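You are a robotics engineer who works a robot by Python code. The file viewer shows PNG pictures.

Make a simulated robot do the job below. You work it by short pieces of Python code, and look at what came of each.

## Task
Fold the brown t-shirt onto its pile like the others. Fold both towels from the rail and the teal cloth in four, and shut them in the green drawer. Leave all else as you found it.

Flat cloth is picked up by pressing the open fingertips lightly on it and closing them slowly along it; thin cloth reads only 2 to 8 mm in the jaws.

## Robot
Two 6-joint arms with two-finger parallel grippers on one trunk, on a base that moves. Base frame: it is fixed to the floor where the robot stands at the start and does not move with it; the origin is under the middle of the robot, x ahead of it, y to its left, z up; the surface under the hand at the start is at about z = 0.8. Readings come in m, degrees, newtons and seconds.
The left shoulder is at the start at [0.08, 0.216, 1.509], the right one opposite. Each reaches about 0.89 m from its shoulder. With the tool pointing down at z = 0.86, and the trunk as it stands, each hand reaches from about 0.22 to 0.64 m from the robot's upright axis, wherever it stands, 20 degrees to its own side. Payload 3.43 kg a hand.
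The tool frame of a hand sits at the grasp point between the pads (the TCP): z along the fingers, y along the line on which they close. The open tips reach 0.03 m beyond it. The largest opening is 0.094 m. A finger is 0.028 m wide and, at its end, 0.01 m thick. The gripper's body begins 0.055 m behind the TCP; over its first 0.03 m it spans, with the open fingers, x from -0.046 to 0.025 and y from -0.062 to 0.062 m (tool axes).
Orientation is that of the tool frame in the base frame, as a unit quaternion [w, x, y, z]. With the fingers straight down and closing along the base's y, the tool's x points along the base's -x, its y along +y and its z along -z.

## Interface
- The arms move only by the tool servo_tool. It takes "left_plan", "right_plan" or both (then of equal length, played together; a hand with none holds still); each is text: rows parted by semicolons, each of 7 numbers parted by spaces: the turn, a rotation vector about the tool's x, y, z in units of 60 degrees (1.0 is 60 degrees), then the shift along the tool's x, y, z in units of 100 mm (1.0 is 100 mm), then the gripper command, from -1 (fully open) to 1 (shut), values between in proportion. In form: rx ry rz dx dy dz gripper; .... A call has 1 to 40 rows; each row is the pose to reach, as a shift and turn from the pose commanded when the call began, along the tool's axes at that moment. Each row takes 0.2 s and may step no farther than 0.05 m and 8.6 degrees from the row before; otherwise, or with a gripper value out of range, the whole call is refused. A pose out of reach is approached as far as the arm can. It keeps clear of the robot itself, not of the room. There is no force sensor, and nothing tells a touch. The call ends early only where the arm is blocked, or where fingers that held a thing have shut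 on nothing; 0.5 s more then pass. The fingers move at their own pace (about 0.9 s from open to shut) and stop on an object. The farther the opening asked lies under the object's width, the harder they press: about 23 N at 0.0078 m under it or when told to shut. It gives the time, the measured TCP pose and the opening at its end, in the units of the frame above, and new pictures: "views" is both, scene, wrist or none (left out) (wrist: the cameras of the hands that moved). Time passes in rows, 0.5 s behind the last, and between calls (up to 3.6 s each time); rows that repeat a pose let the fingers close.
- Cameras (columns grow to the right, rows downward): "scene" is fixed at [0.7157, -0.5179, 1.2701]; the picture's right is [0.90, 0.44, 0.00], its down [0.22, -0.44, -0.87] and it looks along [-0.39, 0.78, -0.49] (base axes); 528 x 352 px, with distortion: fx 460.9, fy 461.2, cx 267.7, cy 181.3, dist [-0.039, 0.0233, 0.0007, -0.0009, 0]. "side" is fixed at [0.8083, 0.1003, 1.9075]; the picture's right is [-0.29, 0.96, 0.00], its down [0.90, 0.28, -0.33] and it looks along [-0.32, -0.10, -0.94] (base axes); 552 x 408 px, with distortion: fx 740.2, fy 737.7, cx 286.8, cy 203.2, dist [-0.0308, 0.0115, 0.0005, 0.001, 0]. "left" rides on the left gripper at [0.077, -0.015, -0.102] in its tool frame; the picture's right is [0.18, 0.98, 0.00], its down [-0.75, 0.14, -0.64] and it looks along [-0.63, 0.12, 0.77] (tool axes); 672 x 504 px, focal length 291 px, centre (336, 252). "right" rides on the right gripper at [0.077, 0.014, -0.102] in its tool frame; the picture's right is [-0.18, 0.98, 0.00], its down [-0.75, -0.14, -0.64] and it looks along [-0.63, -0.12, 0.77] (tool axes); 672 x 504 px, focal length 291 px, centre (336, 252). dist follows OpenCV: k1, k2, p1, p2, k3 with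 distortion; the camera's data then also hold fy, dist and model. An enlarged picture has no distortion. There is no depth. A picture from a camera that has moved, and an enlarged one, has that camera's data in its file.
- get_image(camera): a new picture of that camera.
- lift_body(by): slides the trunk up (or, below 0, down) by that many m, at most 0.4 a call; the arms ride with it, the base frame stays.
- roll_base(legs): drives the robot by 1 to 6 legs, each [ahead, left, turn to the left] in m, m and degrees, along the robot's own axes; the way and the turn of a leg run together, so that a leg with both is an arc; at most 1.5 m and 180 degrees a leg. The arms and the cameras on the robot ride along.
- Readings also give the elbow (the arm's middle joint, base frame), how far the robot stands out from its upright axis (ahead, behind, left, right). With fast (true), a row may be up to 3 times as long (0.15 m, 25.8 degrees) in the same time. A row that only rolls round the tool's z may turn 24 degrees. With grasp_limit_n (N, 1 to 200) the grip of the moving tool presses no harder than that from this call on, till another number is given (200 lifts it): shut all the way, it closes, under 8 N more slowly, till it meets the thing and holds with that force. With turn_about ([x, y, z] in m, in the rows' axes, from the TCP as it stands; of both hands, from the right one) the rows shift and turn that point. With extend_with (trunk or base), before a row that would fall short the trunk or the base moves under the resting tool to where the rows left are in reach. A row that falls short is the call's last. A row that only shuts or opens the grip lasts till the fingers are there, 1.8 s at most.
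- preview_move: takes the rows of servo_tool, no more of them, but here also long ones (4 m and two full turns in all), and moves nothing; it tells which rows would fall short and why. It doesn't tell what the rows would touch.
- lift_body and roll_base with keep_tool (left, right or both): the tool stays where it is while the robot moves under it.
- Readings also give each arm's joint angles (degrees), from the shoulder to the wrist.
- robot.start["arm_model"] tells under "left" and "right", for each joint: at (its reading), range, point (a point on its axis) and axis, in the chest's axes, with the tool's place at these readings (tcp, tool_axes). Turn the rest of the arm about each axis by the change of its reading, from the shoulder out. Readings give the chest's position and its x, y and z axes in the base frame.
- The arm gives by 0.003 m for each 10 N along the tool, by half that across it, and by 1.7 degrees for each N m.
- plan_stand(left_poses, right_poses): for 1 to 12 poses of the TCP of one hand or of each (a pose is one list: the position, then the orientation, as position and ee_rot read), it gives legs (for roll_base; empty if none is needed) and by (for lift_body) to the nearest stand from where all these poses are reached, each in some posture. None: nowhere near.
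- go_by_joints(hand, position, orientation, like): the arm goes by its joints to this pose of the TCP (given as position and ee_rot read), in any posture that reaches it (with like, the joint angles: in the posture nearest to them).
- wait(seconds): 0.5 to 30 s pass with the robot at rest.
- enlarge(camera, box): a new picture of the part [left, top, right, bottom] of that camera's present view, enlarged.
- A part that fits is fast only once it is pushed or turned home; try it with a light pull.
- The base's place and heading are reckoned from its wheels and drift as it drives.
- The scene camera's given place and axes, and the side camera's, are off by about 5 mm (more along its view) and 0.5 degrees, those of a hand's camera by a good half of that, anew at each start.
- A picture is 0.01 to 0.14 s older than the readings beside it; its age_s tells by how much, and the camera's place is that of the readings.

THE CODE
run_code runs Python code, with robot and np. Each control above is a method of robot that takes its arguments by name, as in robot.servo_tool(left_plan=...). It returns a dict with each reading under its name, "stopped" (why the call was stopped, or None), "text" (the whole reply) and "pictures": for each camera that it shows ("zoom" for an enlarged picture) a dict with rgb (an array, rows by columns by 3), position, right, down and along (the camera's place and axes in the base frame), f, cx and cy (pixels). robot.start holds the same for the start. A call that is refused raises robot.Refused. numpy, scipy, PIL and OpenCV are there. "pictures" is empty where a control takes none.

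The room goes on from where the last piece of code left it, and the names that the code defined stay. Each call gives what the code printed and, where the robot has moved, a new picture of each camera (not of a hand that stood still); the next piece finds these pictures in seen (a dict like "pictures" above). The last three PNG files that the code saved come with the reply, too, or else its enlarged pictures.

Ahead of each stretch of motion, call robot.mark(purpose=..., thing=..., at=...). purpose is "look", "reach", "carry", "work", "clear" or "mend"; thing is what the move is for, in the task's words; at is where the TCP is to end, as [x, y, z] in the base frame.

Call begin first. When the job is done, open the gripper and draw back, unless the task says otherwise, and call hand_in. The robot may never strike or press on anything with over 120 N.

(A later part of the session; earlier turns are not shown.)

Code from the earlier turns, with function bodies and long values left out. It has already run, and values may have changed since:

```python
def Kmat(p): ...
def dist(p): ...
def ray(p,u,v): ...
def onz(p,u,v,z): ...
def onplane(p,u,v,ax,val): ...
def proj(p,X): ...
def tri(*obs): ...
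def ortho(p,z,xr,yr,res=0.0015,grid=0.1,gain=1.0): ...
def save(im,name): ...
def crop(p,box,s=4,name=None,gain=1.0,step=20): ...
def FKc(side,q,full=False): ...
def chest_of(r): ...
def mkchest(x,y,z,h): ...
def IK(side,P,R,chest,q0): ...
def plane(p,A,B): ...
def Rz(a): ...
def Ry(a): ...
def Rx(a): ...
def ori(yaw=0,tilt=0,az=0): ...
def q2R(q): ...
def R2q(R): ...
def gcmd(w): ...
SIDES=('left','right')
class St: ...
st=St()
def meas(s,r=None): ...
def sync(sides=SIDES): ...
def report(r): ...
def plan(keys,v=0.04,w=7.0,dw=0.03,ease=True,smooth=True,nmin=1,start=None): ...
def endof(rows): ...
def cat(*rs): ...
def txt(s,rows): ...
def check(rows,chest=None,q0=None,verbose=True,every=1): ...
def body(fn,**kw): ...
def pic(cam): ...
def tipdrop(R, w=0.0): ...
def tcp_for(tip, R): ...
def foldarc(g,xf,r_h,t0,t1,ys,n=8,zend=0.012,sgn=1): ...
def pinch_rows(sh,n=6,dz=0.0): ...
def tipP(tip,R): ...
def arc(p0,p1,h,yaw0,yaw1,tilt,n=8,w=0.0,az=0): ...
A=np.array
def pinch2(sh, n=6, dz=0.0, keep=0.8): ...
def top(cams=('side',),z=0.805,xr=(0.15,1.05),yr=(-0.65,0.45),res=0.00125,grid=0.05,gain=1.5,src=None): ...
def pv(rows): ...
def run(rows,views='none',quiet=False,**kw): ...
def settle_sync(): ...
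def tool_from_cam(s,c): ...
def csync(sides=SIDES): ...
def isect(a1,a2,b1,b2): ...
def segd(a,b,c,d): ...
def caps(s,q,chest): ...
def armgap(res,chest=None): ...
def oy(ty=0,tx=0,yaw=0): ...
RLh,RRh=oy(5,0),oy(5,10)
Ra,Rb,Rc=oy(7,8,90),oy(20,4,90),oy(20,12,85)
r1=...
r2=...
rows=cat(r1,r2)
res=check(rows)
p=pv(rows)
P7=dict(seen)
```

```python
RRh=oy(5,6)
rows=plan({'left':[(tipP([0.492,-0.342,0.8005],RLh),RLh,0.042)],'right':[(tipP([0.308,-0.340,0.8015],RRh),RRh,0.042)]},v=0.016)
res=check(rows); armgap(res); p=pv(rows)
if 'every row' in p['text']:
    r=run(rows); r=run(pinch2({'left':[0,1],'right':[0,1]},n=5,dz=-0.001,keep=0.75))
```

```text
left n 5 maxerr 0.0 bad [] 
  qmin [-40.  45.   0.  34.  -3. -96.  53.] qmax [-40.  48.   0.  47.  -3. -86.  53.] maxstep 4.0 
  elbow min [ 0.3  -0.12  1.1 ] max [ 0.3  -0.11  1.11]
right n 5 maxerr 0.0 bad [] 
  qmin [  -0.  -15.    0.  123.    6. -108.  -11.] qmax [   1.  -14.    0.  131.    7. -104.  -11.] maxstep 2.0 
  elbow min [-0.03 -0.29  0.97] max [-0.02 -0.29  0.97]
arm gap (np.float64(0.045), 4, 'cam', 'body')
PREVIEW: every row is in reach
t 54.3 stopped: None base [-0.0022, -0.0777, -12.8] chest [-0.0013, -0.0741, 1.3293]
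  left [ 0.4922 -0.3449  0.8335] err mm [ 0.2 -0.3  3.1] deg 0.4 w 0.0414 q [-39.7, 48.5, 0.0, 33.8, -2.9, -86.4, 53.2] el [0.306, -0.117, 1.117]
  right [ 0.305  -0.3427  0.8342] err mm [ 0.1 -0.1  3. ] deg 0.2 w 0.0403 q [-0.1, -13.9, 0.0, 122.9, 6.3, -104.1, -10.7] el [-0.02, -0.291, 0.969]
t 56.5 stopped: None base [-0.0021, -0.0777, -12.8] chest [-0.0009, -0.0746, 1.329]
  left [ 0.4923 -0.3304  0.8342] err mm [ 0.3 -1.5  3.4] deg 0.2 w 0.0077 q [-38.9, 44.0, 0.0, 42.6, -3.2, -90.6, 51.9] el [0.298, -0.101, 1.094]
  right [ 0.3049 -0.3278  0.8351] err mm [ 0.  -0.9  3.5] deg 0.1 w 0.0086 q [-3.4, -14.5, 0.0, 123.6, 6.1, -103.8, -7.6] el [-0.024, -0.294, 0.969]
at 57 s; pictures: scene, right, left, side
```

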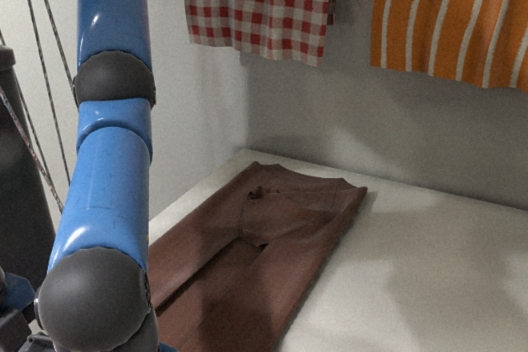

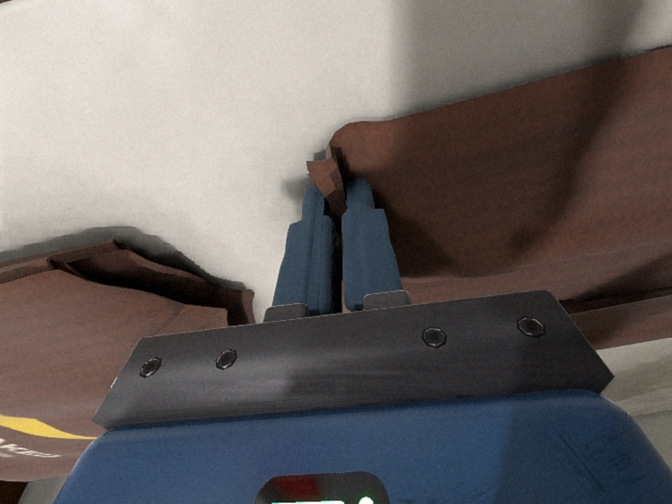

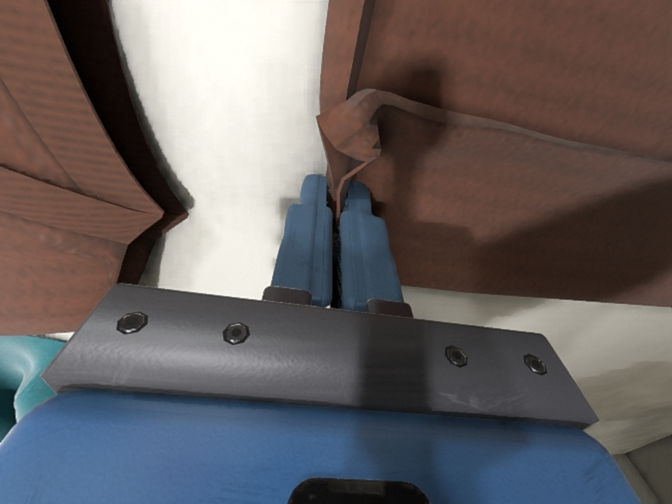

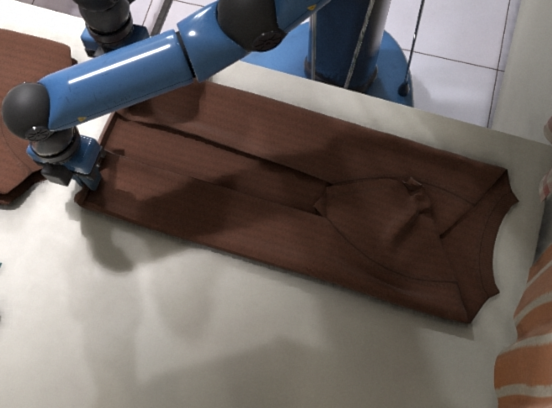

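```python
ch=mkchest(0,-0.0747,1.505,-13)
for ye in (0.10,0.15,0.20):
  for tl,trr,txr in [(-10,10,10),(-10,25,10),(0,25,10),(0,35,10),(-10,20,25)]:
    Rl,Rr_=oy(tl,0),oy(trr,txr)
    rows={'left':[(tipP([0.495,ye,0.83],Rl),Rl,0)],'right':[(tipP([0.312,ye,0.83],Rr_),Rr_,0)]}
    res=check(rows,ch,q0={'left':[10,10,0,80,0,-90,0],'right':[-50,20,0,70,0,-90,30]},verbose=False)
    print(ye,tl,trr,txr,[res[s][1].round(1) for s in res],res['right'][0].round(),res['right'][2].round(2),end=' '); armgap(res,ch)
```

```text
0.1 -10 10 10 [array([0.]), array([0.])] [[-69.  16.   0.  61.  -3. -63.  58.]] [[ 0.1  -0.19  1.17]] arm gap (np.float64(-0.001), 0, 'fore', 'fore')
0.1 -10 25 10 [array([0.]), array([0.])] [[-65.   8.   0.  68.   9. -50.  50.]] [[ 0.09 -0.23  1.15]] arm gap (np.float64(0.053), 0, 'cam', 'body')
0.1 0 25 10 [array([0.]), array([0.])] [[-65.   8.   0.  68.   9. -50.  50.]] [[ 0.09 -0.23  1.15]] arm gap (np.float64(0.041), 0, 'fore', 'wrist')
0.1 0 35 10 [array([0.]), array([0.])] [[-61.   5.   0.  68.  22. -42.  39.]] [[ 0.08 -0.25  1.15]] arm gap (np.float64(0.053), 0, 'cam', 'body')
0.1 -10 20 25 [array([0.]), array([0.])] [[-74.   7.   0.  68. -17. -47.  74.]] [[ 0.07 -0.23  1.15]] arm gap (np.float64(0.05), 0, 'fore', 'wrist')
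0.15 -10 10 10 [array([0.]), array([0.])] [[-73.  25.   0.  46.  -4. -58.  62.]] [[ 0.12 -0.14  1.19]] arm gap (np.float64(-0.018), 0, 'fore', 'wrist')
0.15 -10 25 10 [array([0.]), array([0.])] [[-69.  16.   0.  57.   7. -47.  54.]] [[ 0.11 -0.19  1.17]] arm gap (np.float64(0.033), 0, 'fore', 'wrist')
0.15 0 25 10 [array([0.]), array([0.])] [[-69.  16.   0.  57.   7. -47.  54.]] [[ 0.11 -0.19  1.17]] arm gap (np.float64(0.021), 0, 'fore', 'wrist')
0.15 0 35 10 [array([0.]), array([0.])] [[-66.  12.   0.  58.  19. -38.  44.]] [[ 0.1  -0.21  1.16]] arm gap (np.float64(0.053), 0, 'cam', 'body')
0.15 -10 20 25 [array([0.]), array([0.])] [[-77.  15.   0.  56. -20. -45.  80.]] [[ 0.09 -0.18  1.17]] arm gap (np.float64(0.031), 0, 'fore', 'wrist')
0.2 -10 10 10 [array([0.]), array([3.2])] [[-75.  44.   0.  12.  -6. -42.  67.]] [[ 0.16 -0.06  1.27]] arm gap (np.float64(-0.038), 0, 'fore', 'fore')
0.2 -10 25 10 [array([0.]), array([0.])] [[-72.  26.   0.  41.   6. -41.  58.]] [[ 0.13 -0.14  1.2 ]] arm gap (np.float64(0.016), 0, 'fore', 'fore')
0.2 0 25 10 [array([0.]), array([0.])] [[-72.  26.   0.  41.   6. -41.  58.]] [[ 0.13 -0.14  1.2 ]] arm gap (np.float64(0.004), 0, 'fore', 'fore')
0.2 0 35 10 [array([0.]), array([0.])] [[-70.  21.   0.  45.  18. -32.  48.]] [[ 0.12 -0.16  1.18]] arm gap (np.float64(0.041), 0, 'fore', 'wrist')
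0.2 -10 20 25 [array([0.]), array([0.])] [[-80.  27.   0.  39. -25. -40.  87.]] [[ 0.11 -0.12  1.2 ]] arm gap (np.float64(0.01), 0, 'upper', 'fore')
at 57 s; pictures: none, as the robot has not moved
```

```python
robot.mark(purpose='work',thing='brown t-shirt (fold the hem up to the shoulders)',at=[0.30,0.13,0.85])
r=robot.lift_body(by=0.175); st.last=r
old=dict(st.cmd); sync(); report(r)
Rl,Rr_=oy(0,4),oy(5,22)
rows=plan({'left':[(tipP([0.495,-0.345,1.09],Rl),Rl,0)],'right':[(tipP([0.308,-0.345,1.09],Rr_),Rr_,0)]},v=0.03)
res=check(rows); armgap(res); p=pv(rows)
if 'every row' in p['text']:
    r=run(rows); top(('side','scene'),xr=(0.15,0.85),yr=(-0.6,0.42),res=0.001)
```

```text
t 59.2 stopped: None base [-0.0021, -0.0776, -12.8] chest [0.0005, -0.075, 1.5034]
  left [ 0.4922 -0.329   1.0052] err mm [0. 0. 0.] deg 0.0 w 0.0071 q [-38.9, 43.8, 0.0, 42.4, -3.2, -90.5, 51.9] el [0.298, -0.101, 1.268]
  right [ 0.305  -0.3266  1.0057] err mm [0. 0. 0.] deg 0.0 w 0.0078 q [-3.6, -14.7, 0.0, 123.1, 6.0, -103.3, -7.3] el [-0.025, -0.294, 1.144]
left n 6 maxerr 0.0 bad [] 
  qmin [ -40.   41.    0.   46.   -3. -106.   52.] qmax [-39.  43.   0.  67.  -3. -93.  52.] maxstep 6.0 
  elbow min [ 0.29 -0.1   1.26] max [ 0.3  -0.09  1.26]
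right n 6 maxerr 0.0 bad [] 
  qmin [  -3.  -18.    0.  126.    6. -106.  -12.] qmax [   5.  -15.    0.  145.   12. -104.   -8.] maxstep 5.0 
  elbow min [-0.04 -0.29  1.14] max [-0.03 -0.28  1.15]
arm gap (np.float64(0.047), 0, 'cam', 'body')
PREVIEW: every row is in reach
t 61.6 stopped: None base [-0.0021, -0.0776, -12.8] chest [0.0003, -0.0748, 1.5034]
  left [ 0.4932 -0.3445  1.1208] err mm [0.3 0.5 0.9] deg 0.3 w 0.0071 q [-39.7, 41.6, 0.0, 67.4, -3.1, -106.4, 51.8] el [0.289, -0.096, 1.257]
  right [ 0.2961 -0.3481  1.1189] err mm [-0.7 -0.7  1.2] deg 0.3 w 0.0077 q [5.3, -18.2, 0.0, 145.0, 11.9, -106.6, -12.0] el [-0.044, -0.278, 1.148]
at 63 s; pictures: scene, right, left, side, top_side.png, top_scene.png
```

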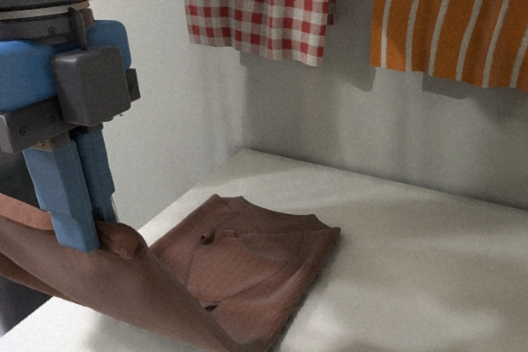

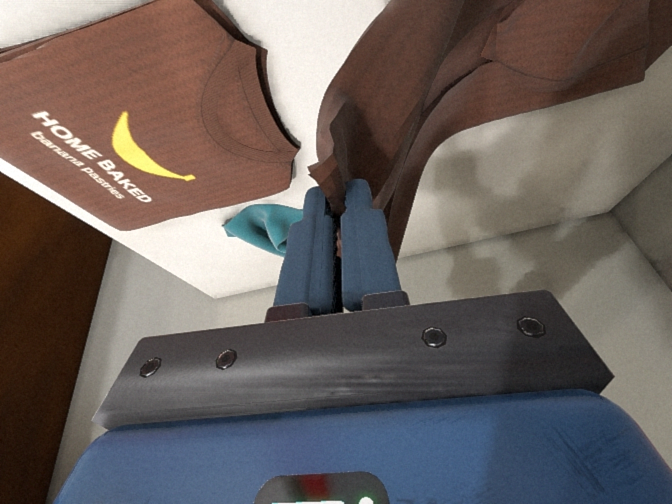

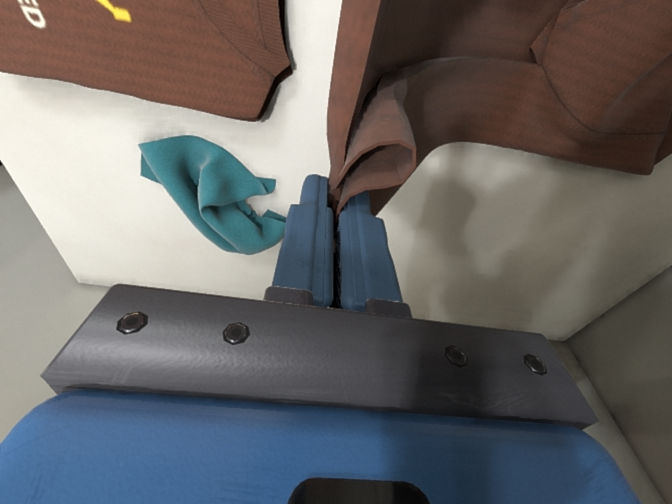

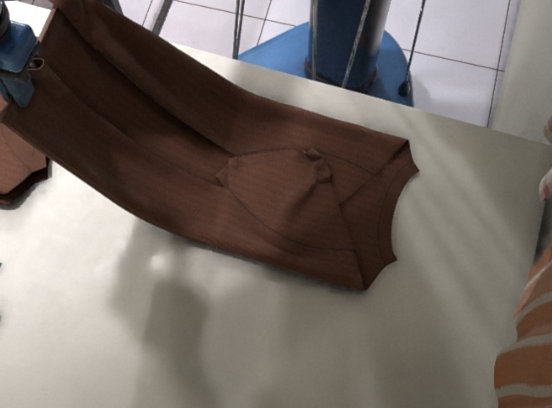

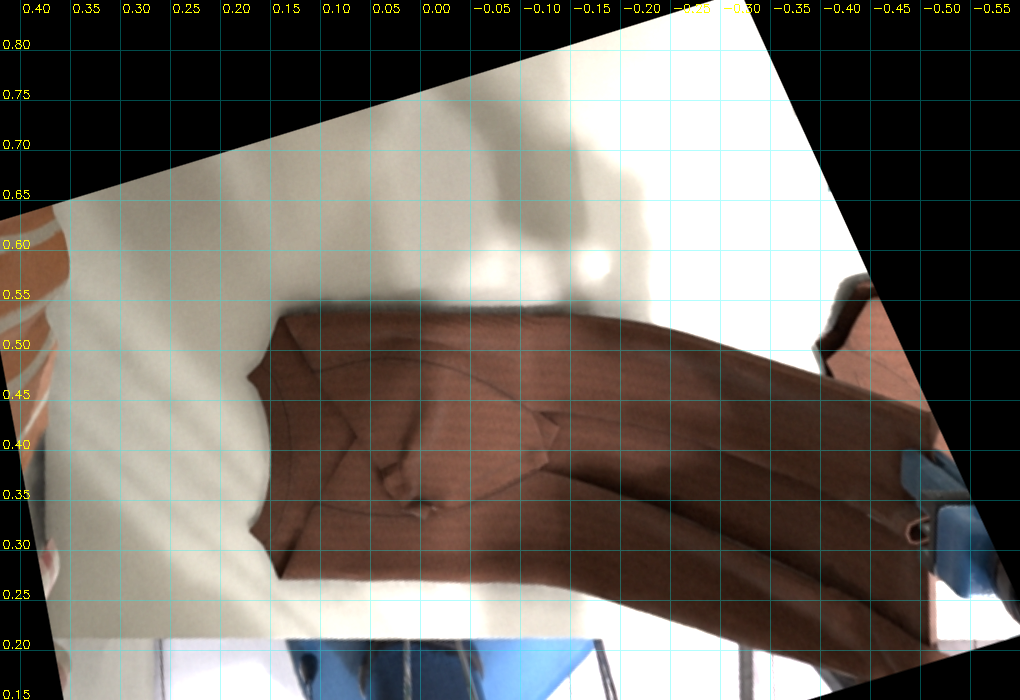

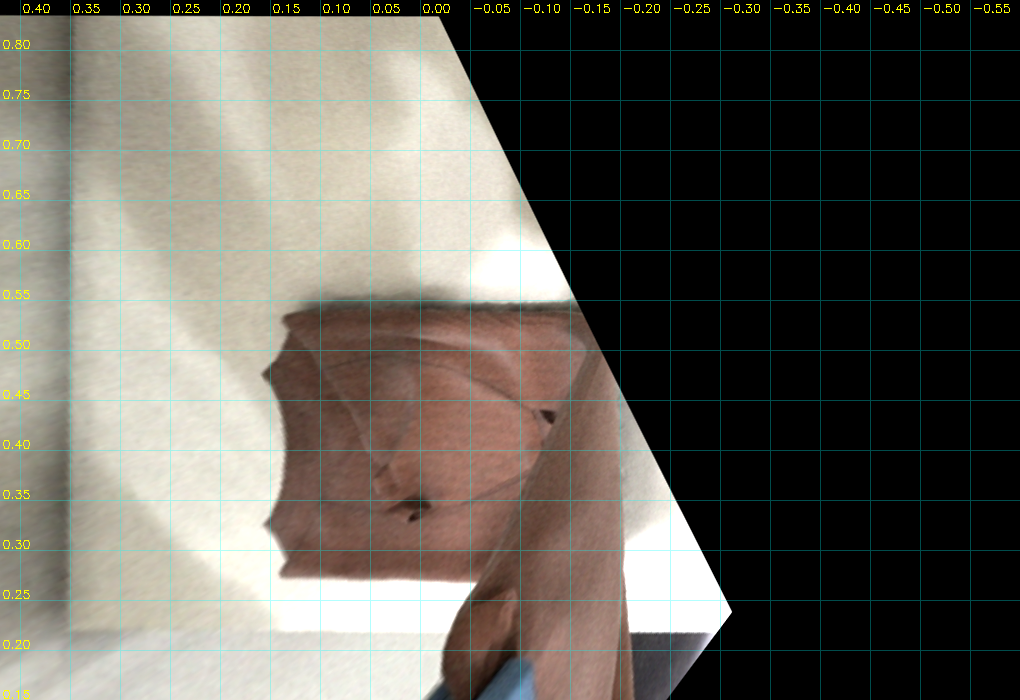

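```python
P8=dict(seen)
KL=[];KR=[]
for y,z,tl,txl,trr,txr in [(-0.19,1.07,0,16,12,30),(-0.07,1.035,-2,14,20,24),(0.02,0.97,-5,8,25,16),(0.08,0.89,-8,3,26,10),(0.102,0.835,-10,0,26,8)]:
    Rl,Rr_=oy(tl,txl),oy(trr,txr)
    KL.append((tipP([0.496,y,z],Rl),Rl,0)); KR.append((tipP([0.311,y,z],Rr_),Rr_,0))
rows=plan({'left':KL,'right':KR},v=0.032)
res=check(rows); armgap(res); p=pv(rows)
```

```text
left n 19 maxerr 0.0 bad [] 
  qmin [ -39.   -1.    0.   72.  -11. -110.   -5.] qmax [ 17.  39.   0. 114.  10. -83.  51.] maxstep 9.0 
  elbow min [ 0.16 -0.08  1.14] max [0.28 0.12 1.24]
right n 19 maxerr 0.0 bad [] 
  qmin [ -64.  -26.    0.   69.   -3. -104.   -8.] qmax [  1.   9.   0. 146.  12. -52.  50.] maxstep 9.0 
  elbow min [-0.09 -0.36  1.14] max [ 0.09 -0.23  1.16]
arm gap (np.float64(0.022), 10, 'fore', 'body')
PREVIEW: right hand would fall short: row 14, 15, 16, 17, 18, 19 (row 14: the arm would meet the robot's body; short by 0.013 m and 1.0 degrees; no clear posture reaches the last pose from here; it does with the base 0.0 m ahead and 0.1 to the left; it does with the tool turned by [10.0, 9.0, 6.0] degrees about the base axes; with extend_with the robot looks for a place from which the rows are in reach)
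at 67 s; pictures: scene, side
```

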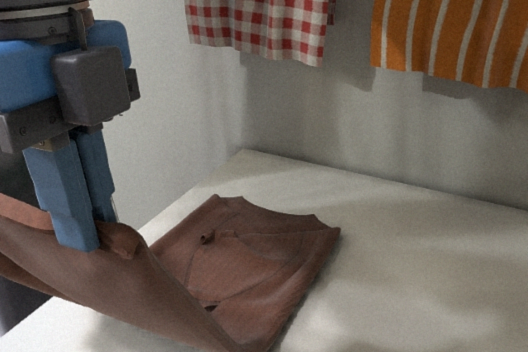

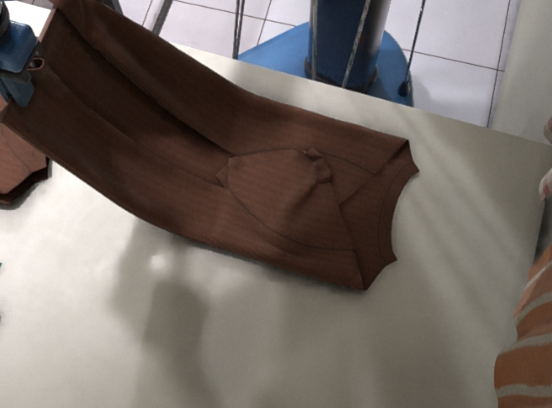

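```python
def halve(keys):
    KL=[];KR=[]
    for y,z,tl,txl,trr,txr in keys:
        Rl,Rr_=oy(tl,txl),oy(trr,txr)
        KL.append((tipP([0.496,y,z],Rl),Rl,0)); KR.append((tipP([0.311,y,z],Rr_),Rr_,0))
    return plan({'left':KL,'right':KR},v=0.032)
rows=halve([(-0.19,1.07,0,14,16,26),(-0.07,1.035,-2,11,28,16),(0.02,0.97,-5,6,34,4),(0.08,0.89,-8,2,37,-3),(0.102,0.836,-10,0,38,-5)])
Rl,Rr_=oy(-2,0),oy(42,-10)
ext=plan({'left':[(tipP([0.496,0.15,0.84],Rl),Rl,0.028)],'right':[(tipP([0.311,0.14,0.845],Rr_),Rr_,0.028)]},start=endof(rows))
res=check(cat(rows,ext)); armgap(res); p=pv(cat(rows,ext))
```

```text
left n 21 maxerr 0.0 bad [] 
  qmin [ -39.   -0.    0.   72.  -10. -111.   -6.] qmax [ 19.  39.   0. 113.  10. -84.  51.] maxstep 9.0 
  elbow min [ 0.16 -0.08  1.14] max [0.28 0.12 1.24]
right n 21 maxerr 0.0 bad [] 
  qmin [ -55.  -24.    0.   48.    7. -105.   -8.] qmax [  2.  19.   0. 145.  47. -55.  38.] maxstep 9.0 
  elbow min [-0.08 -0.34  1.14] max [ 0.14 -0.2   1.17]
arm gap (np.float64(0.03), 20, 'cam', 'body')
PREVIEW: every row is in reach
at 67 s; pictures: scene, side
```

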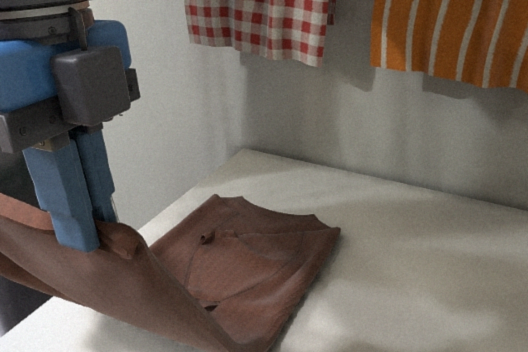

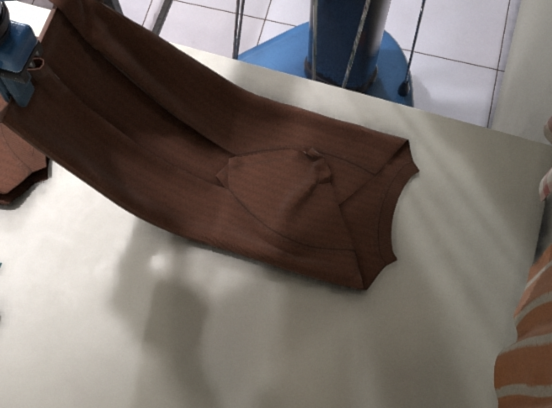

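```python
r=run(rows); top(('side','scene'),xr=(0.15,0.85),yr=(-0.6,0.42),res=0.001,z=0.815)
```

```text
t 71.4 stopped: None base [-0.0021, -0.0776, -12.8] chest [0.0006, -0.0747, 1.5034]
  left [0.4948 0.1073 0.8648] err mm [-1.2  0.1 -0.7] deg 0.2 w 0.0071 q [16.9, 3.4, 0.0, 79.3, 10.1, -83.4, -4.9] el [0.185, 0.122, 1.144]
  right [0.3128 0.0834 0.8604] err mm [-0.8 -0.2  0.8] deg 0.3 w 0.0074 q [-53.9, 11.2, 0.0, 60.8, 39.0, -55.5, 21.2] el [0.11, -0.233, 1.155]
at 73 s; pictures: scene, right, left, side, top_side.png, top_scene.png
```

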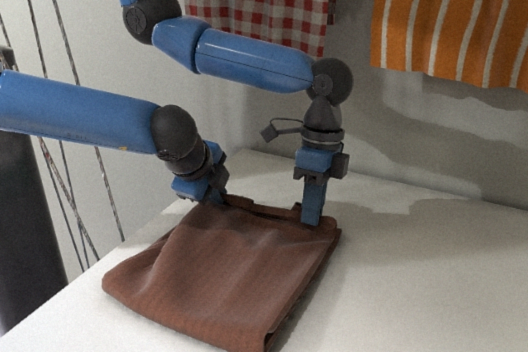

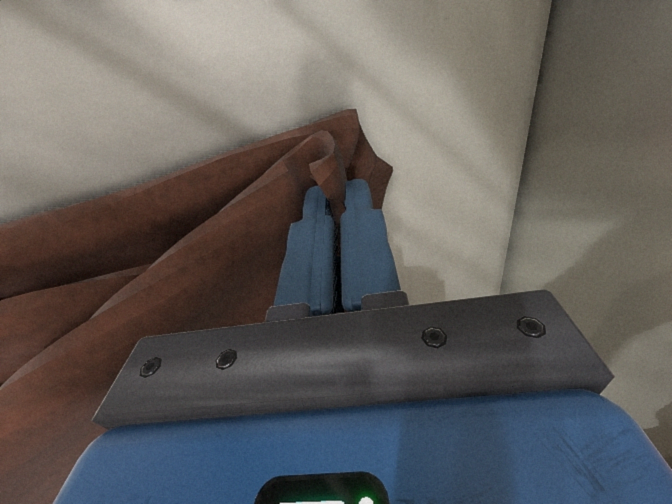

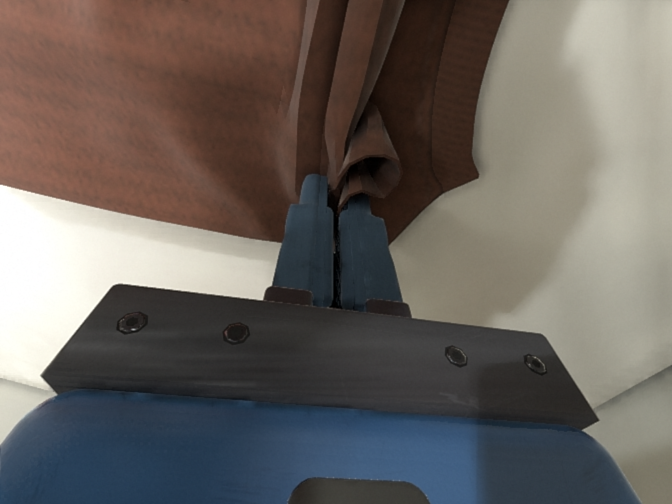

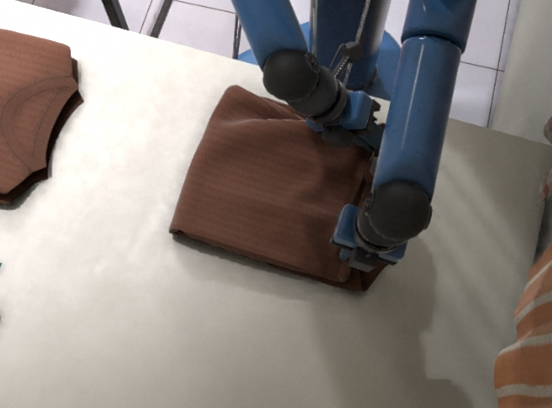

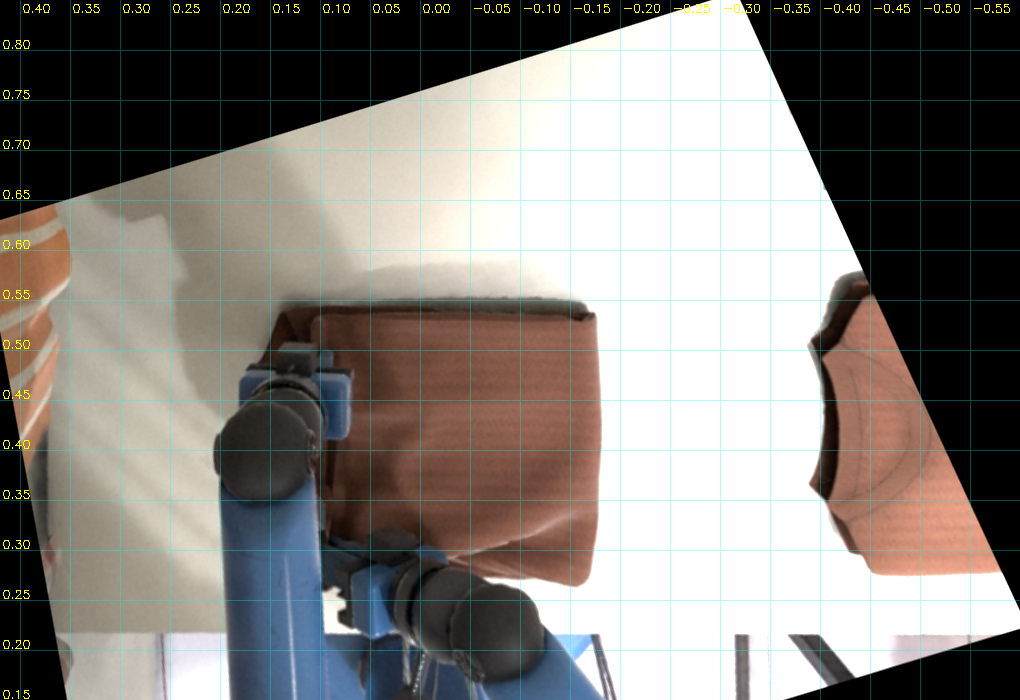

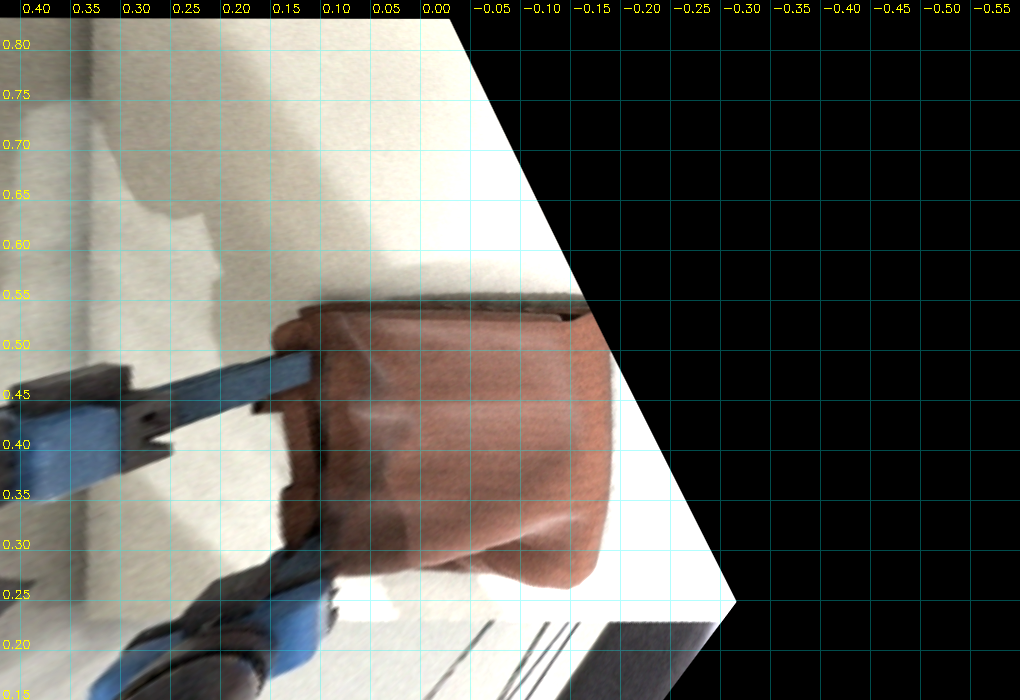

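```python
P9=dict(seen)
a=robot.enlarge(camera='scene',box=[90,170,290,340])['pictures']['zoom']
b=robot.enlarge(camera='side',box=[180,60,400,230])['pictures']['zoom']
c=robot.enlarge(camera='right',box=[0,90,420,440])['pictures']['zoom']
for z,n in ((a,'a'),(b,'b'),(c,'c')): save(np.clip(z['rgb']*1.6,0,255).astype(np.uint8),f'z{n}.png')
```

```text
at 78 s; pictures: za.png, zb.png, zc.png
```

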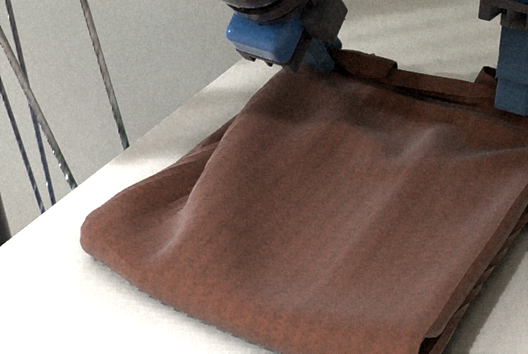

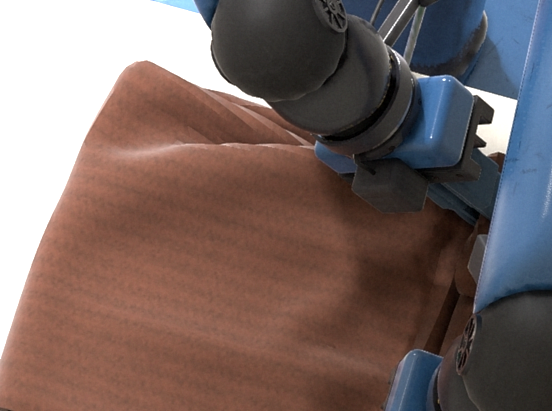

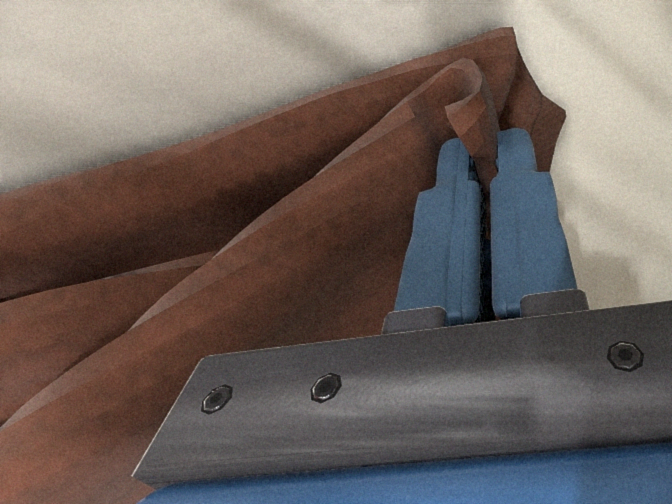

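```python
csync()
def tarc(th,rad=0.273,yc=-0.165,zc=0.815): return yc+rad*np.cos(np.radians(th)),zc+rad*np.sin(np.radians(th))
def halve(keys,xl=0.496,xr=0.311,v=0.032):
    KL=[];KR=[]
    for y,z,tl,txl,trr,txr in keys:
        Rl,Rr_=oy(tl,txl),oy(trr,txr)
        KL.append((tipP([xl,y,z],Rl),Rl,0)); KR.append((tipP([xr,y,z],Rr_),Rr_,0))
    return plan({'left':KL,'right':KR},v=v)
rows=halve([(*tarc(18),-8,2,37,-6),(*tarc(35),-6,3,35,-3),(*tarc(52),-4,8,32,5)],xr=0.309)
res=check(rows); armgap(res); p=pv(rows)
if 'every row' in p['text']:
    robot.mark(purpose='mend',thing='brown t-shirt (rolled edge)',at=[0.31,0.085,0.86])
    r=run(rows)
```

```text
csync left [-1.5 -0.1 -0.3]
csync right [-0.6 -0.7  1.1]
left n 9 maxerr 0.0 bad [] 
  qmin [  -3.    1.    0.   83.    2. -110.   -4.] qmax [ 17.   3.   0. 116.  10. -86.  17.] maxstep 7.0 
  elbow min [0.17 0.1  1.14] max [0.18 0.12 1.14]
right n 9 maxerr 0.0 bad [] 
  qmin [-54.  -4.   0.  65.  22. -89.  24.] qmax [-48.  10.   0. 117.  37. -58.  41.] maxstep 8.0 
  elbow min [ 0.04 -0.3   1.14] max [ 0.11 -0.24  1.15]
arm gap (np.float64(0.021), 8, 'fore', 'body')
PREVIEW: every row is in reach
t 85.7 stopped: None base [-0.0021, -0.0776, -12.8] chest [0.0002, -0.0751, 1.5034]
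  left [0.4928 0.0053 1.0597] err mm [ 1.   0.2 -0.1] deg 0.2 w 0.007 q [-3.2, 2.9, 0.0, 115.5, 1.8, -109.8, 17.1] el [0.18, 0.102, 1.144]
  right [ 0.3078 -0.0134  1.0558] err mm [ 1.4 -0.6  0.3] deg 0.4 w 0.0074 q [-47.7, -4.1, 0.0, 117.1, 22.8, -89.5, 40.6] el [0.039, -0.297, 1.139]
at 86 s; pictures: scene, right, left, side
```

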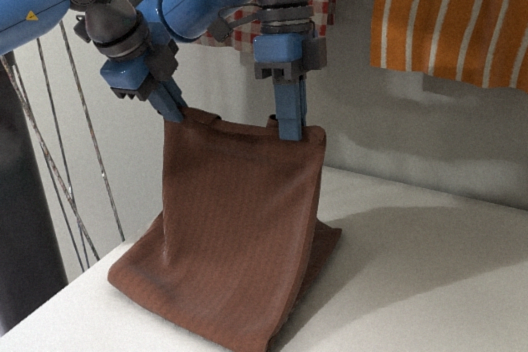

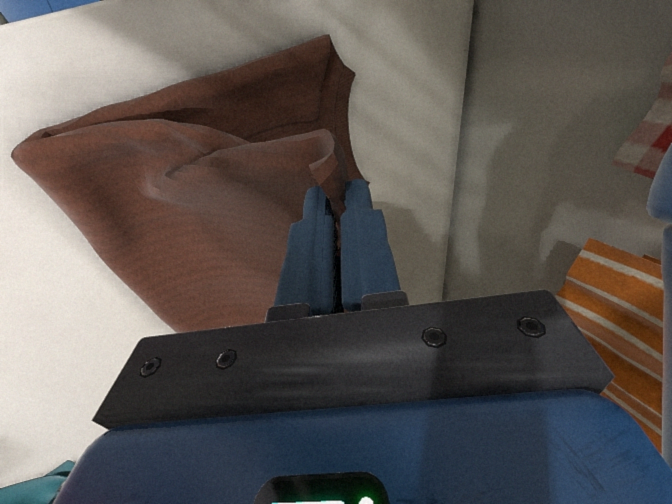

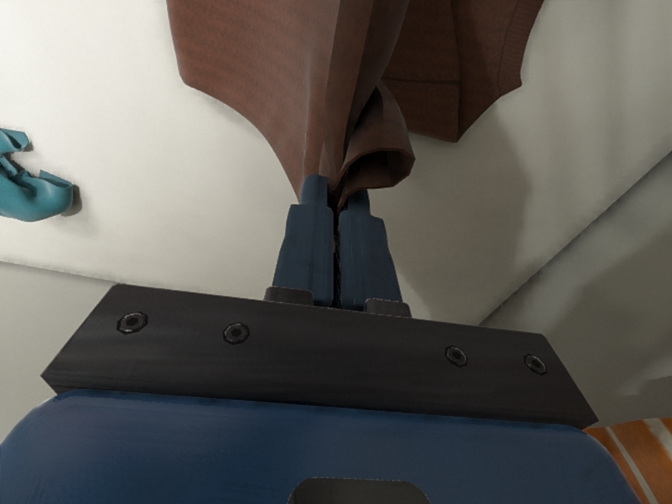

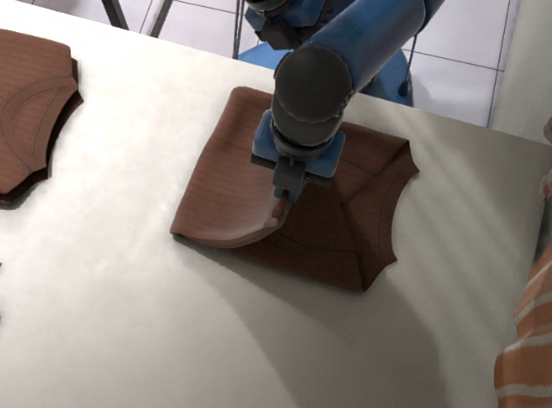

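```python
a=robot.enlarge(camera='scene',box=[90,90,350,352])['pictures']['zoom']
b=robot.enlarge(camera='left',box=[280,0,560,210])['pictures']['zoom']
c=robot.enlarge(camera='right',box=[0,20,380,300])['pictures']['zoom']
for z,n in ((a,'a'),(b,'b'),(c,'c')): save((255*(z['rgb']/255.)**0.6).astype(np.uint8),f'z{n}.png')
```

```text
at 86 s; pictures: za.png, zb.png, zc.png
```

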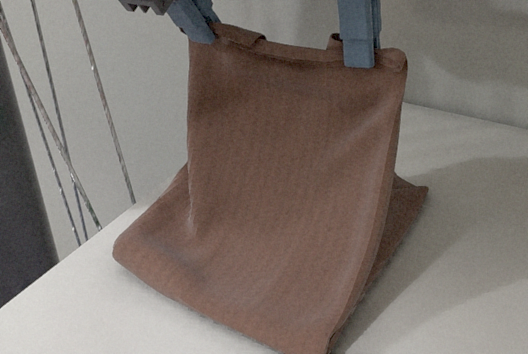

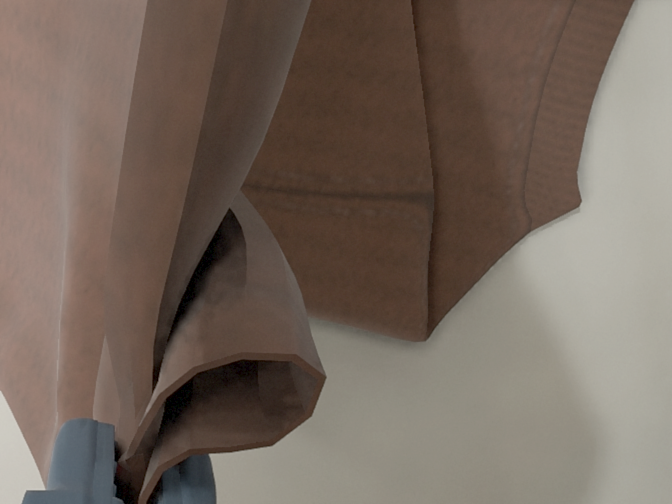

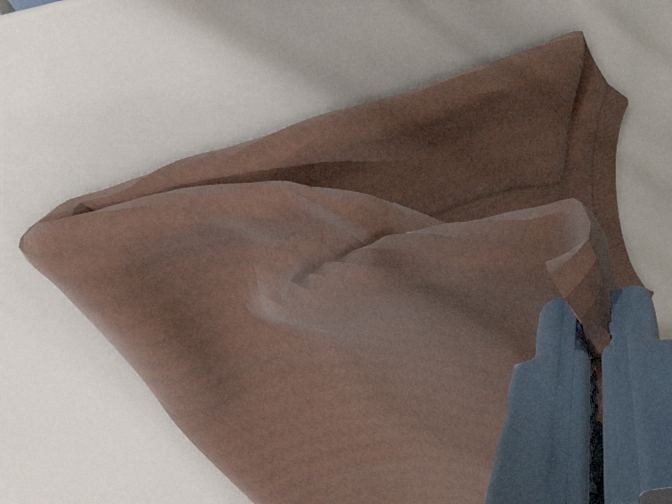

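```python
csync()
def halve(keys,xl=0.496,xr=0.311,v=0.032):
    KL=[];KR=[]
    for y,z,tl,txl,trr,txr,yw in keys:
        Rl,Rr_=oy(tl,txl),oy(trr,txr,yw)
        KL.append((tipP([xl,y,z],Rl),Rl,0)); KR.append((tipP([xr,y,z],Rr_),Rr_,0))
    return plan({'left':KL,'right':KR},v=v)
for cand in [[(-0.06,1.085,-3,14,30,10,12),(-0.135,1.125,-2,20,28,16,25)],[(-0.06,1.085,-3,16,32,12,12),(-0.135,1.125,-2,22,30,22,25)]]:
    rows=halve(cand,xr=0.305)
    res=check(rows); armgap(res); p=pv(rows)
```

```text
csync left [0.9 0.5 0.1]
csync right [1.6 0.4 0.4]
left n 7 maxerr 0.3 bad [] 
  qmin [ -27.    3.    0.  117.  -12. -115.   19.] qmax [  -5.   13.    0.  121.    1. -111.   34.] maxstep 4.0 
  elbow min [0.18 0.04 1.14] max [0.22 0.1  1.16]
right n 7 maxerr 0.0 bad [] 
  qmin [ -47.  -13.    0.  120.   20. -106.    6.] qmax [-29.  -5.   0. 144.  22. -91.  39.] maxstep 7.0 
  elbow min [-0.01 -0.32  1.14] max [ 0.04 -0.3   1.14]
arm gap (np.float64(0.02), 0, 'fore', 'body')
PREVIEW: every row is in reach
left n 7 maxerr 0.0 bad [] 
  qmin [ -28.    3.    0.  117.  -14. -113.   19.] qmax [  -5.   12.    0.  122.    1. -110.   34.] maxstep 5.0 
  elbow min [0.18 0.04 1.14] max [0.21 0.1  1.16]
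right n 7 maxerr 0.0 bad [] 
  qmin [-47. -18.   0. 120.  19. -96.   6.] qmax [-30.  -5.   0. 146.  22. -91.  39.] maxstep 7.0 
  elbow min [-0.04 -0.33  1.14] max [ 0.03 -0.3   1.15]
arm gap (np.float64(0.021), 0, 'fore', 'body')
PREVIEW: every row is in reach
at 86 s; pictures: scene, side
```

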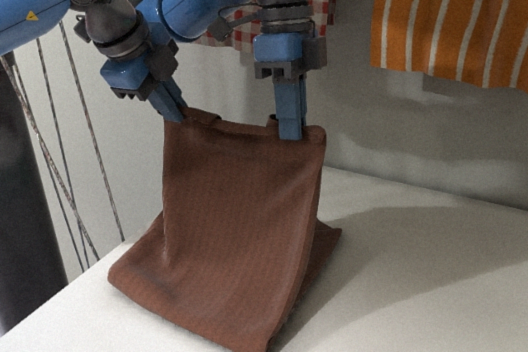

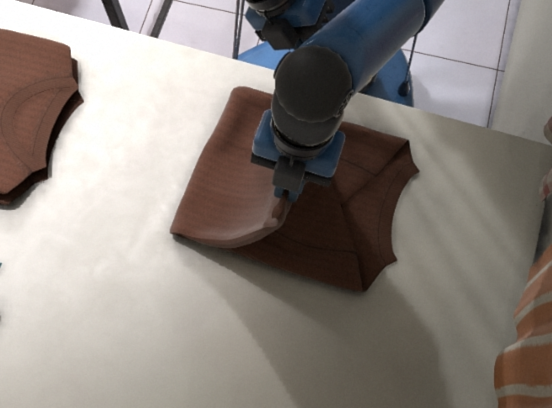

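```python
for cand in [[(-0.06,1.085,-3,16,40,0,10),(-0.125,1.12,-2,22,48,-3,20)],[(-0.06,1.085,-3,16,40,3,10),(-0.125,1.12,-2,22,45,5,20)]]:
    rows=halve(cand,xr=0.305)
    res=check(rows); armgap(res); r=robot.preview_move(**{s+'_plan':txt(s,rows[s]) for s in rows}); print(r['text'])
```

```text
left n 7 maxerr 0.0 bad [] 
  qmin [ -27.    3.    0.  117.  -13. -113.   18.] qmax [  -5.   11.    0.  122.    1. -110.   33.] maxstep 4.0 
  elbow min [0.18 0.05 1.14] max [0.21 0.1  1.15]
right n 7 maxerr 0.0 bad [] 
  qmin [ -46.   -7.    0.  119.   25. -113.    6.] qmax [-14.  -5.   0. 128.  54. -91.  38.] maxstep 7.0 
  elbow min [ 0.02 -0.3   1.14] max [ 0.04 -0.3   1.14]
arm gap (np.float64(0.013), 6, 'cam', 'body')
every row is in reach
left n 7 maxerr 0.0 bad [] 
  qmin [ -27.    3.    0.  117.  -13. -113.   18.] qmax [  -5.   11.    0.  122.    1. -110.   33.] maxstep 4.0 
  elbow min [0.18 0.05 1.14] max [0.21 0.1  1.15]
right n 7 maxerr 0.0 bad [] 
  qmin [ -46.  -11.    0.  119.   25. -107.    6.] qmax [-16.  -5.   0. 134.  47. -91.  38.] maxstep 6.0 
  elbow min [ 0.   -0.31  1.14] max [ 0.03 -0.3   1.14]
arm gap (np.float64(0.021), 3, 'cam', 'body')
every row is in reach
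at 86 s; pictures: scene, side
```

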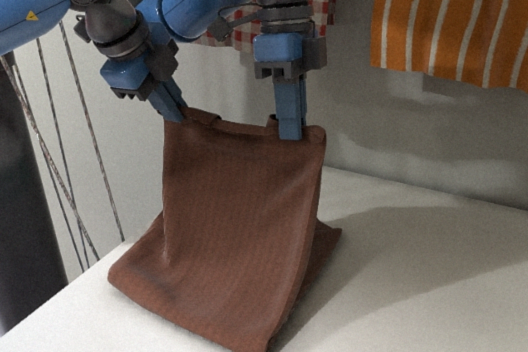

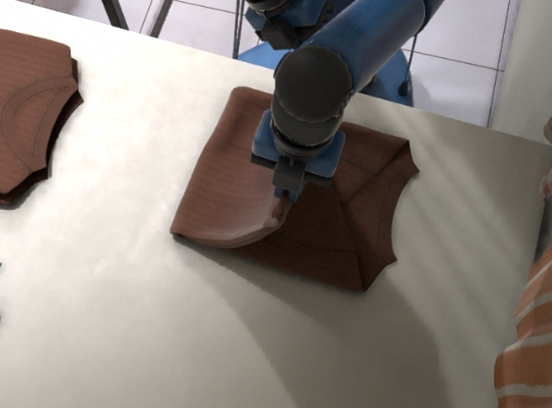

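```python
def halve(keys,xl=0.496,xr=0.311,v=0.032,start=None):
    KL=[];KR=[]
    for y,z,tl,txl,ywl,trr,txr,yw in keys:
        Rl,Rr_=oy(tl,txl,ywl),oy(trr,txr,yw)
        KL.append((tipP([xl,y,z],Rl),Rl,0)); KR.append((tipP([xr,y,z],Rr_),Rr_,0))
    return plan({'left':KL,'right':KR},v=v,start=start)
rows=halve([(-0.06,1.085,-3,16,-6,40,2,10),(-0.125,1.122,-2,22,-12,46,1,20)],xr=0.305)
res=check(rows); g=armgap(res); r=robot.preview_move(**{s+'_plan':txt(s,rows[s]) for s in rows}); print(r['text'])
if 'every row' in r['text'] and g>0.015: r=run(rows)
```

```text
left n 7 maxerr 0.0 bad [] 
  qmin [ -27.    3.    0.  117.  -13. -113.   18.] qmax [  -5.   11.    0.  122.    1. -110.   21.] maxstep 4.0 
  elbow min [0.18 0.05 1.14] max [0.21 0.1  1.16]
right n 7 maxerr 0.0 bad [] 
  qmin [ -46.   -8.    0.  119.   25. -111.    7.] qmax [-15.  -5.   0. 132.  50. -91.  38.] maxstep 6.0 
  elbow min [ 0.01 -0.31  1.14] max [ 0.04 -0.3   1.14]
arm gap (np.float64(0.022), 2, 'cam', 'body')
every row is in reach
t 88.4 stopped: None base [-0.0021, -0.0776, -12.8] chest [0.0004, -0.0743, 1.5034]
  left [ 0.4846 -0.1239  1.1497] err mm [-0.2  0.1 -0.1] deg 0.3 w 0.007 q [-27.0, 11.2, 0.0, 120.8, -13.6, -113.3, 21.1] el [0.208, 0.049, 1.155]
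  right [ 0.304  -0.1464  1.1417] err mm [-0.5  0.2 -1.1] deg 0.2 w 0.0072 q [-14.8, -8.2, 0.0, 131.8, 49.9, -110.4, 6.4] el [0.015, -0.303, 1.14]
at 89 s; pictures: scene, right, left, side
```

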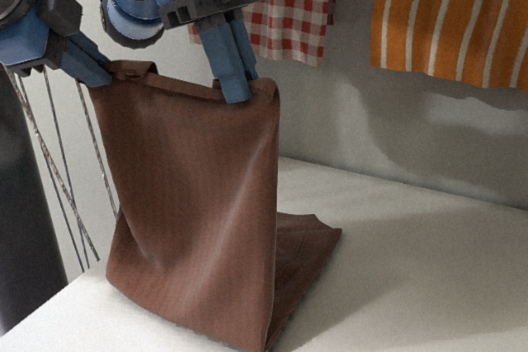

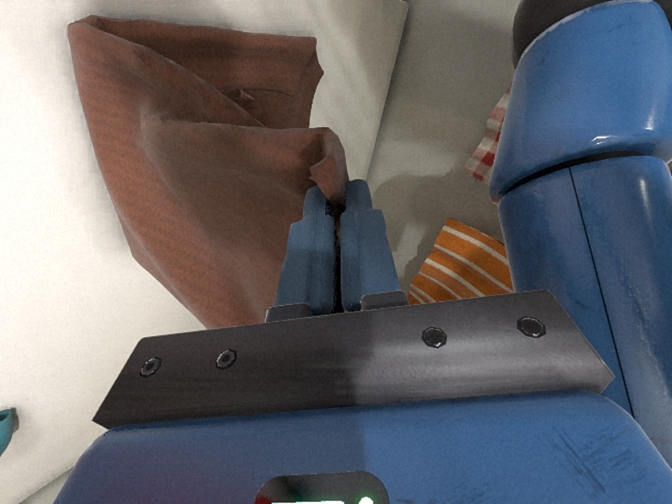

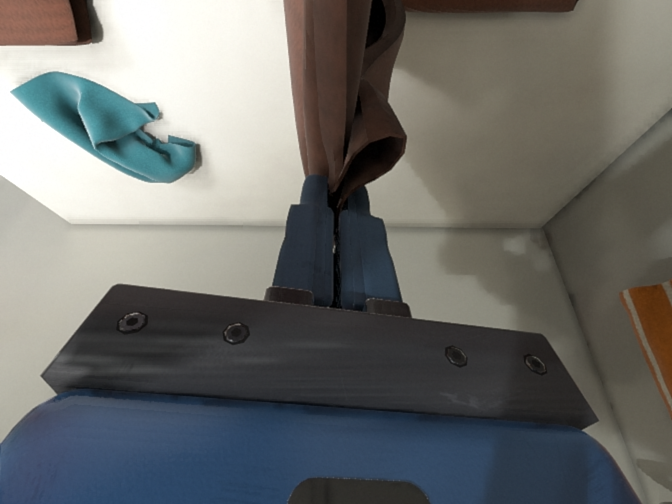

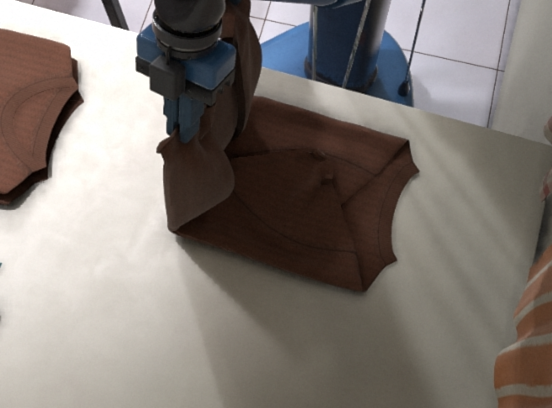

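```python
csync()
KL=[];KR=[]
for y,z,xr,tl,txl,ywl,trr,txr,yw in [(-0.04,1.075,0.318,-3,16,-10,42,-4,22),(0.035,0.995,0.33,-5,8,-8,40,-10,22),(0.085,0.905,0.325,-8,3,-4,39,-12,18),(0.108,0.838,0.308,-10,0,0,38,-12,10)]:
    Rl,Rr_=oy(tl,txl,ywl),oy(trr,txr,yw)
    KL.append((tipP([0.496,y,z],Rl),Rl,0)); KR.append((tipP([xr,y,z],Rr_),Rr_,0))
rows=plan({'left':KL,'right':KR},v=0.03)
res=check(rows); g=armgap(res); r=robot.preview_move(**{s+'_plan':txt(s,rows[s]) for s in rows}); print(r['text'])
```

```text
csync left [-0.5 -0.1 -0.5]
csync right [-0.8 -0.2 -0.5]
left n 15 maxerr 0.0 bad [] 
  qmin [ -25.   -1.    0.   79.  -12. -113.   -6.] qmax [ 18.  10.   0. 123.  10. -84.  20.] maxstep 6.0 
  elbow min [0.16 0.06 1.14] max [0.2  0.12 1.15]
right n 15 maxerr 0.0 bad [] 
  qmin [ -52.   -8.    0.   52.   39. -109.    5.] qmax [-18.  17.   0. 131.  49. -61.  10.] maxstep 7.0 
  elbow min [ 0.02 -0.3   1.14] max [ 0.14 -0.21  1.17]
arm gap (np.float64(0.01), 6, 'cam', 'body')
every row is in reach
at 94 s; pictures: scene, side
```

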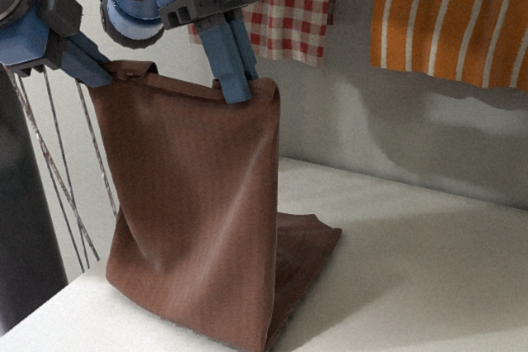

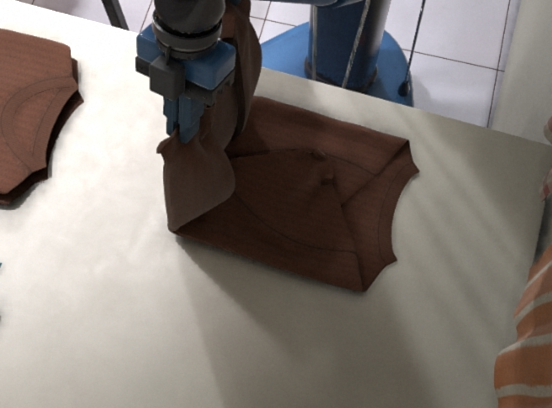

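```python
KL=[];KR=[]
for y,z,xr,tl,txl,ywl,trr,txr,yw in [(-0.04,1.075,0.311,-3,15,-14,42,-3,20),(0.035,0.995,0.318,-5,6,-14,40,-8,20),(0.085,0.905,0.316,-8,1,-10,39,-10,16),(0.108,0.838,0.308,-10,0,-4,38,-10,10)]:
    Rl,Rr_=oy(tl,txl,ywl),oy(trr,txr,yw)
    KL.append((tipP([0.496,y,z],Rl),Rl,0)); KR.append((tipP([xr,y,z],Rr_),Rr_,0))
rows=plan({'left':KL,'right':KR},v=0.03)
res=check(rows); g=armgap(res); r=robot.preview_move(**{s+'_plan':txt(s,rows[s]) for s in rows}); print(r['text'])
if 'every row' in r['text'] and g>0.015:
    r=run(rows); top(('side',),xr=(0.15,0.85),yr=(-0.6,0.42),res=0.001,z=0.815,gain=1.2)
```

```text
left n 15 maxerr 0.0 bad [] 
  qmin [ -25.    1.    0.   79.  -12. -113.  -10.] qmax [ 18.  10.   0. 123.  10. -84.  20.] maxstep 6.0 
  elbow min [0.17 0.06 1.14] max [0.2  0.12 1.15]
right n 15 maxerr 0.0 bad [] 
  qmin [ -53.   -8.    0.   55.   38. -109.    8.] qmax [-18.  15.   0. 131.  48. -60.  13.] maxstep 8.0 
  elbow min [ 0.02 -0.3   1.14] max [ 0.13 -0.22  1.16]
arm gap (np.float64(0.026), 3, 'cam', 'body')
every row is in reach
t 97.3 stopped: None base [-0.0021, -0.0776, -12.8] chest [0.0002, -0.0749, 1.5034]
  left [0.4981 0.1132 0.8683] err mm [ 2.1 -0.   0.8] deg 0.2 w 0.0067 q [17.7, 4.0, 0.0, 79.3, 9.9, -84.1, -10.1] el [0.188, 0.123, 1.145]
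  right [0.3118 0.0905 0.8614] err mm [-1.4  0.7  0.1] deg 0.6 w 0.0072 q [-53.0, 15.2, 0.0, 54.7, 42.4, -59.6, 7.4] el [0.13, -0.219, 1.164]
at 97 s; pictures: scene, right, left, side, top_side.png
```

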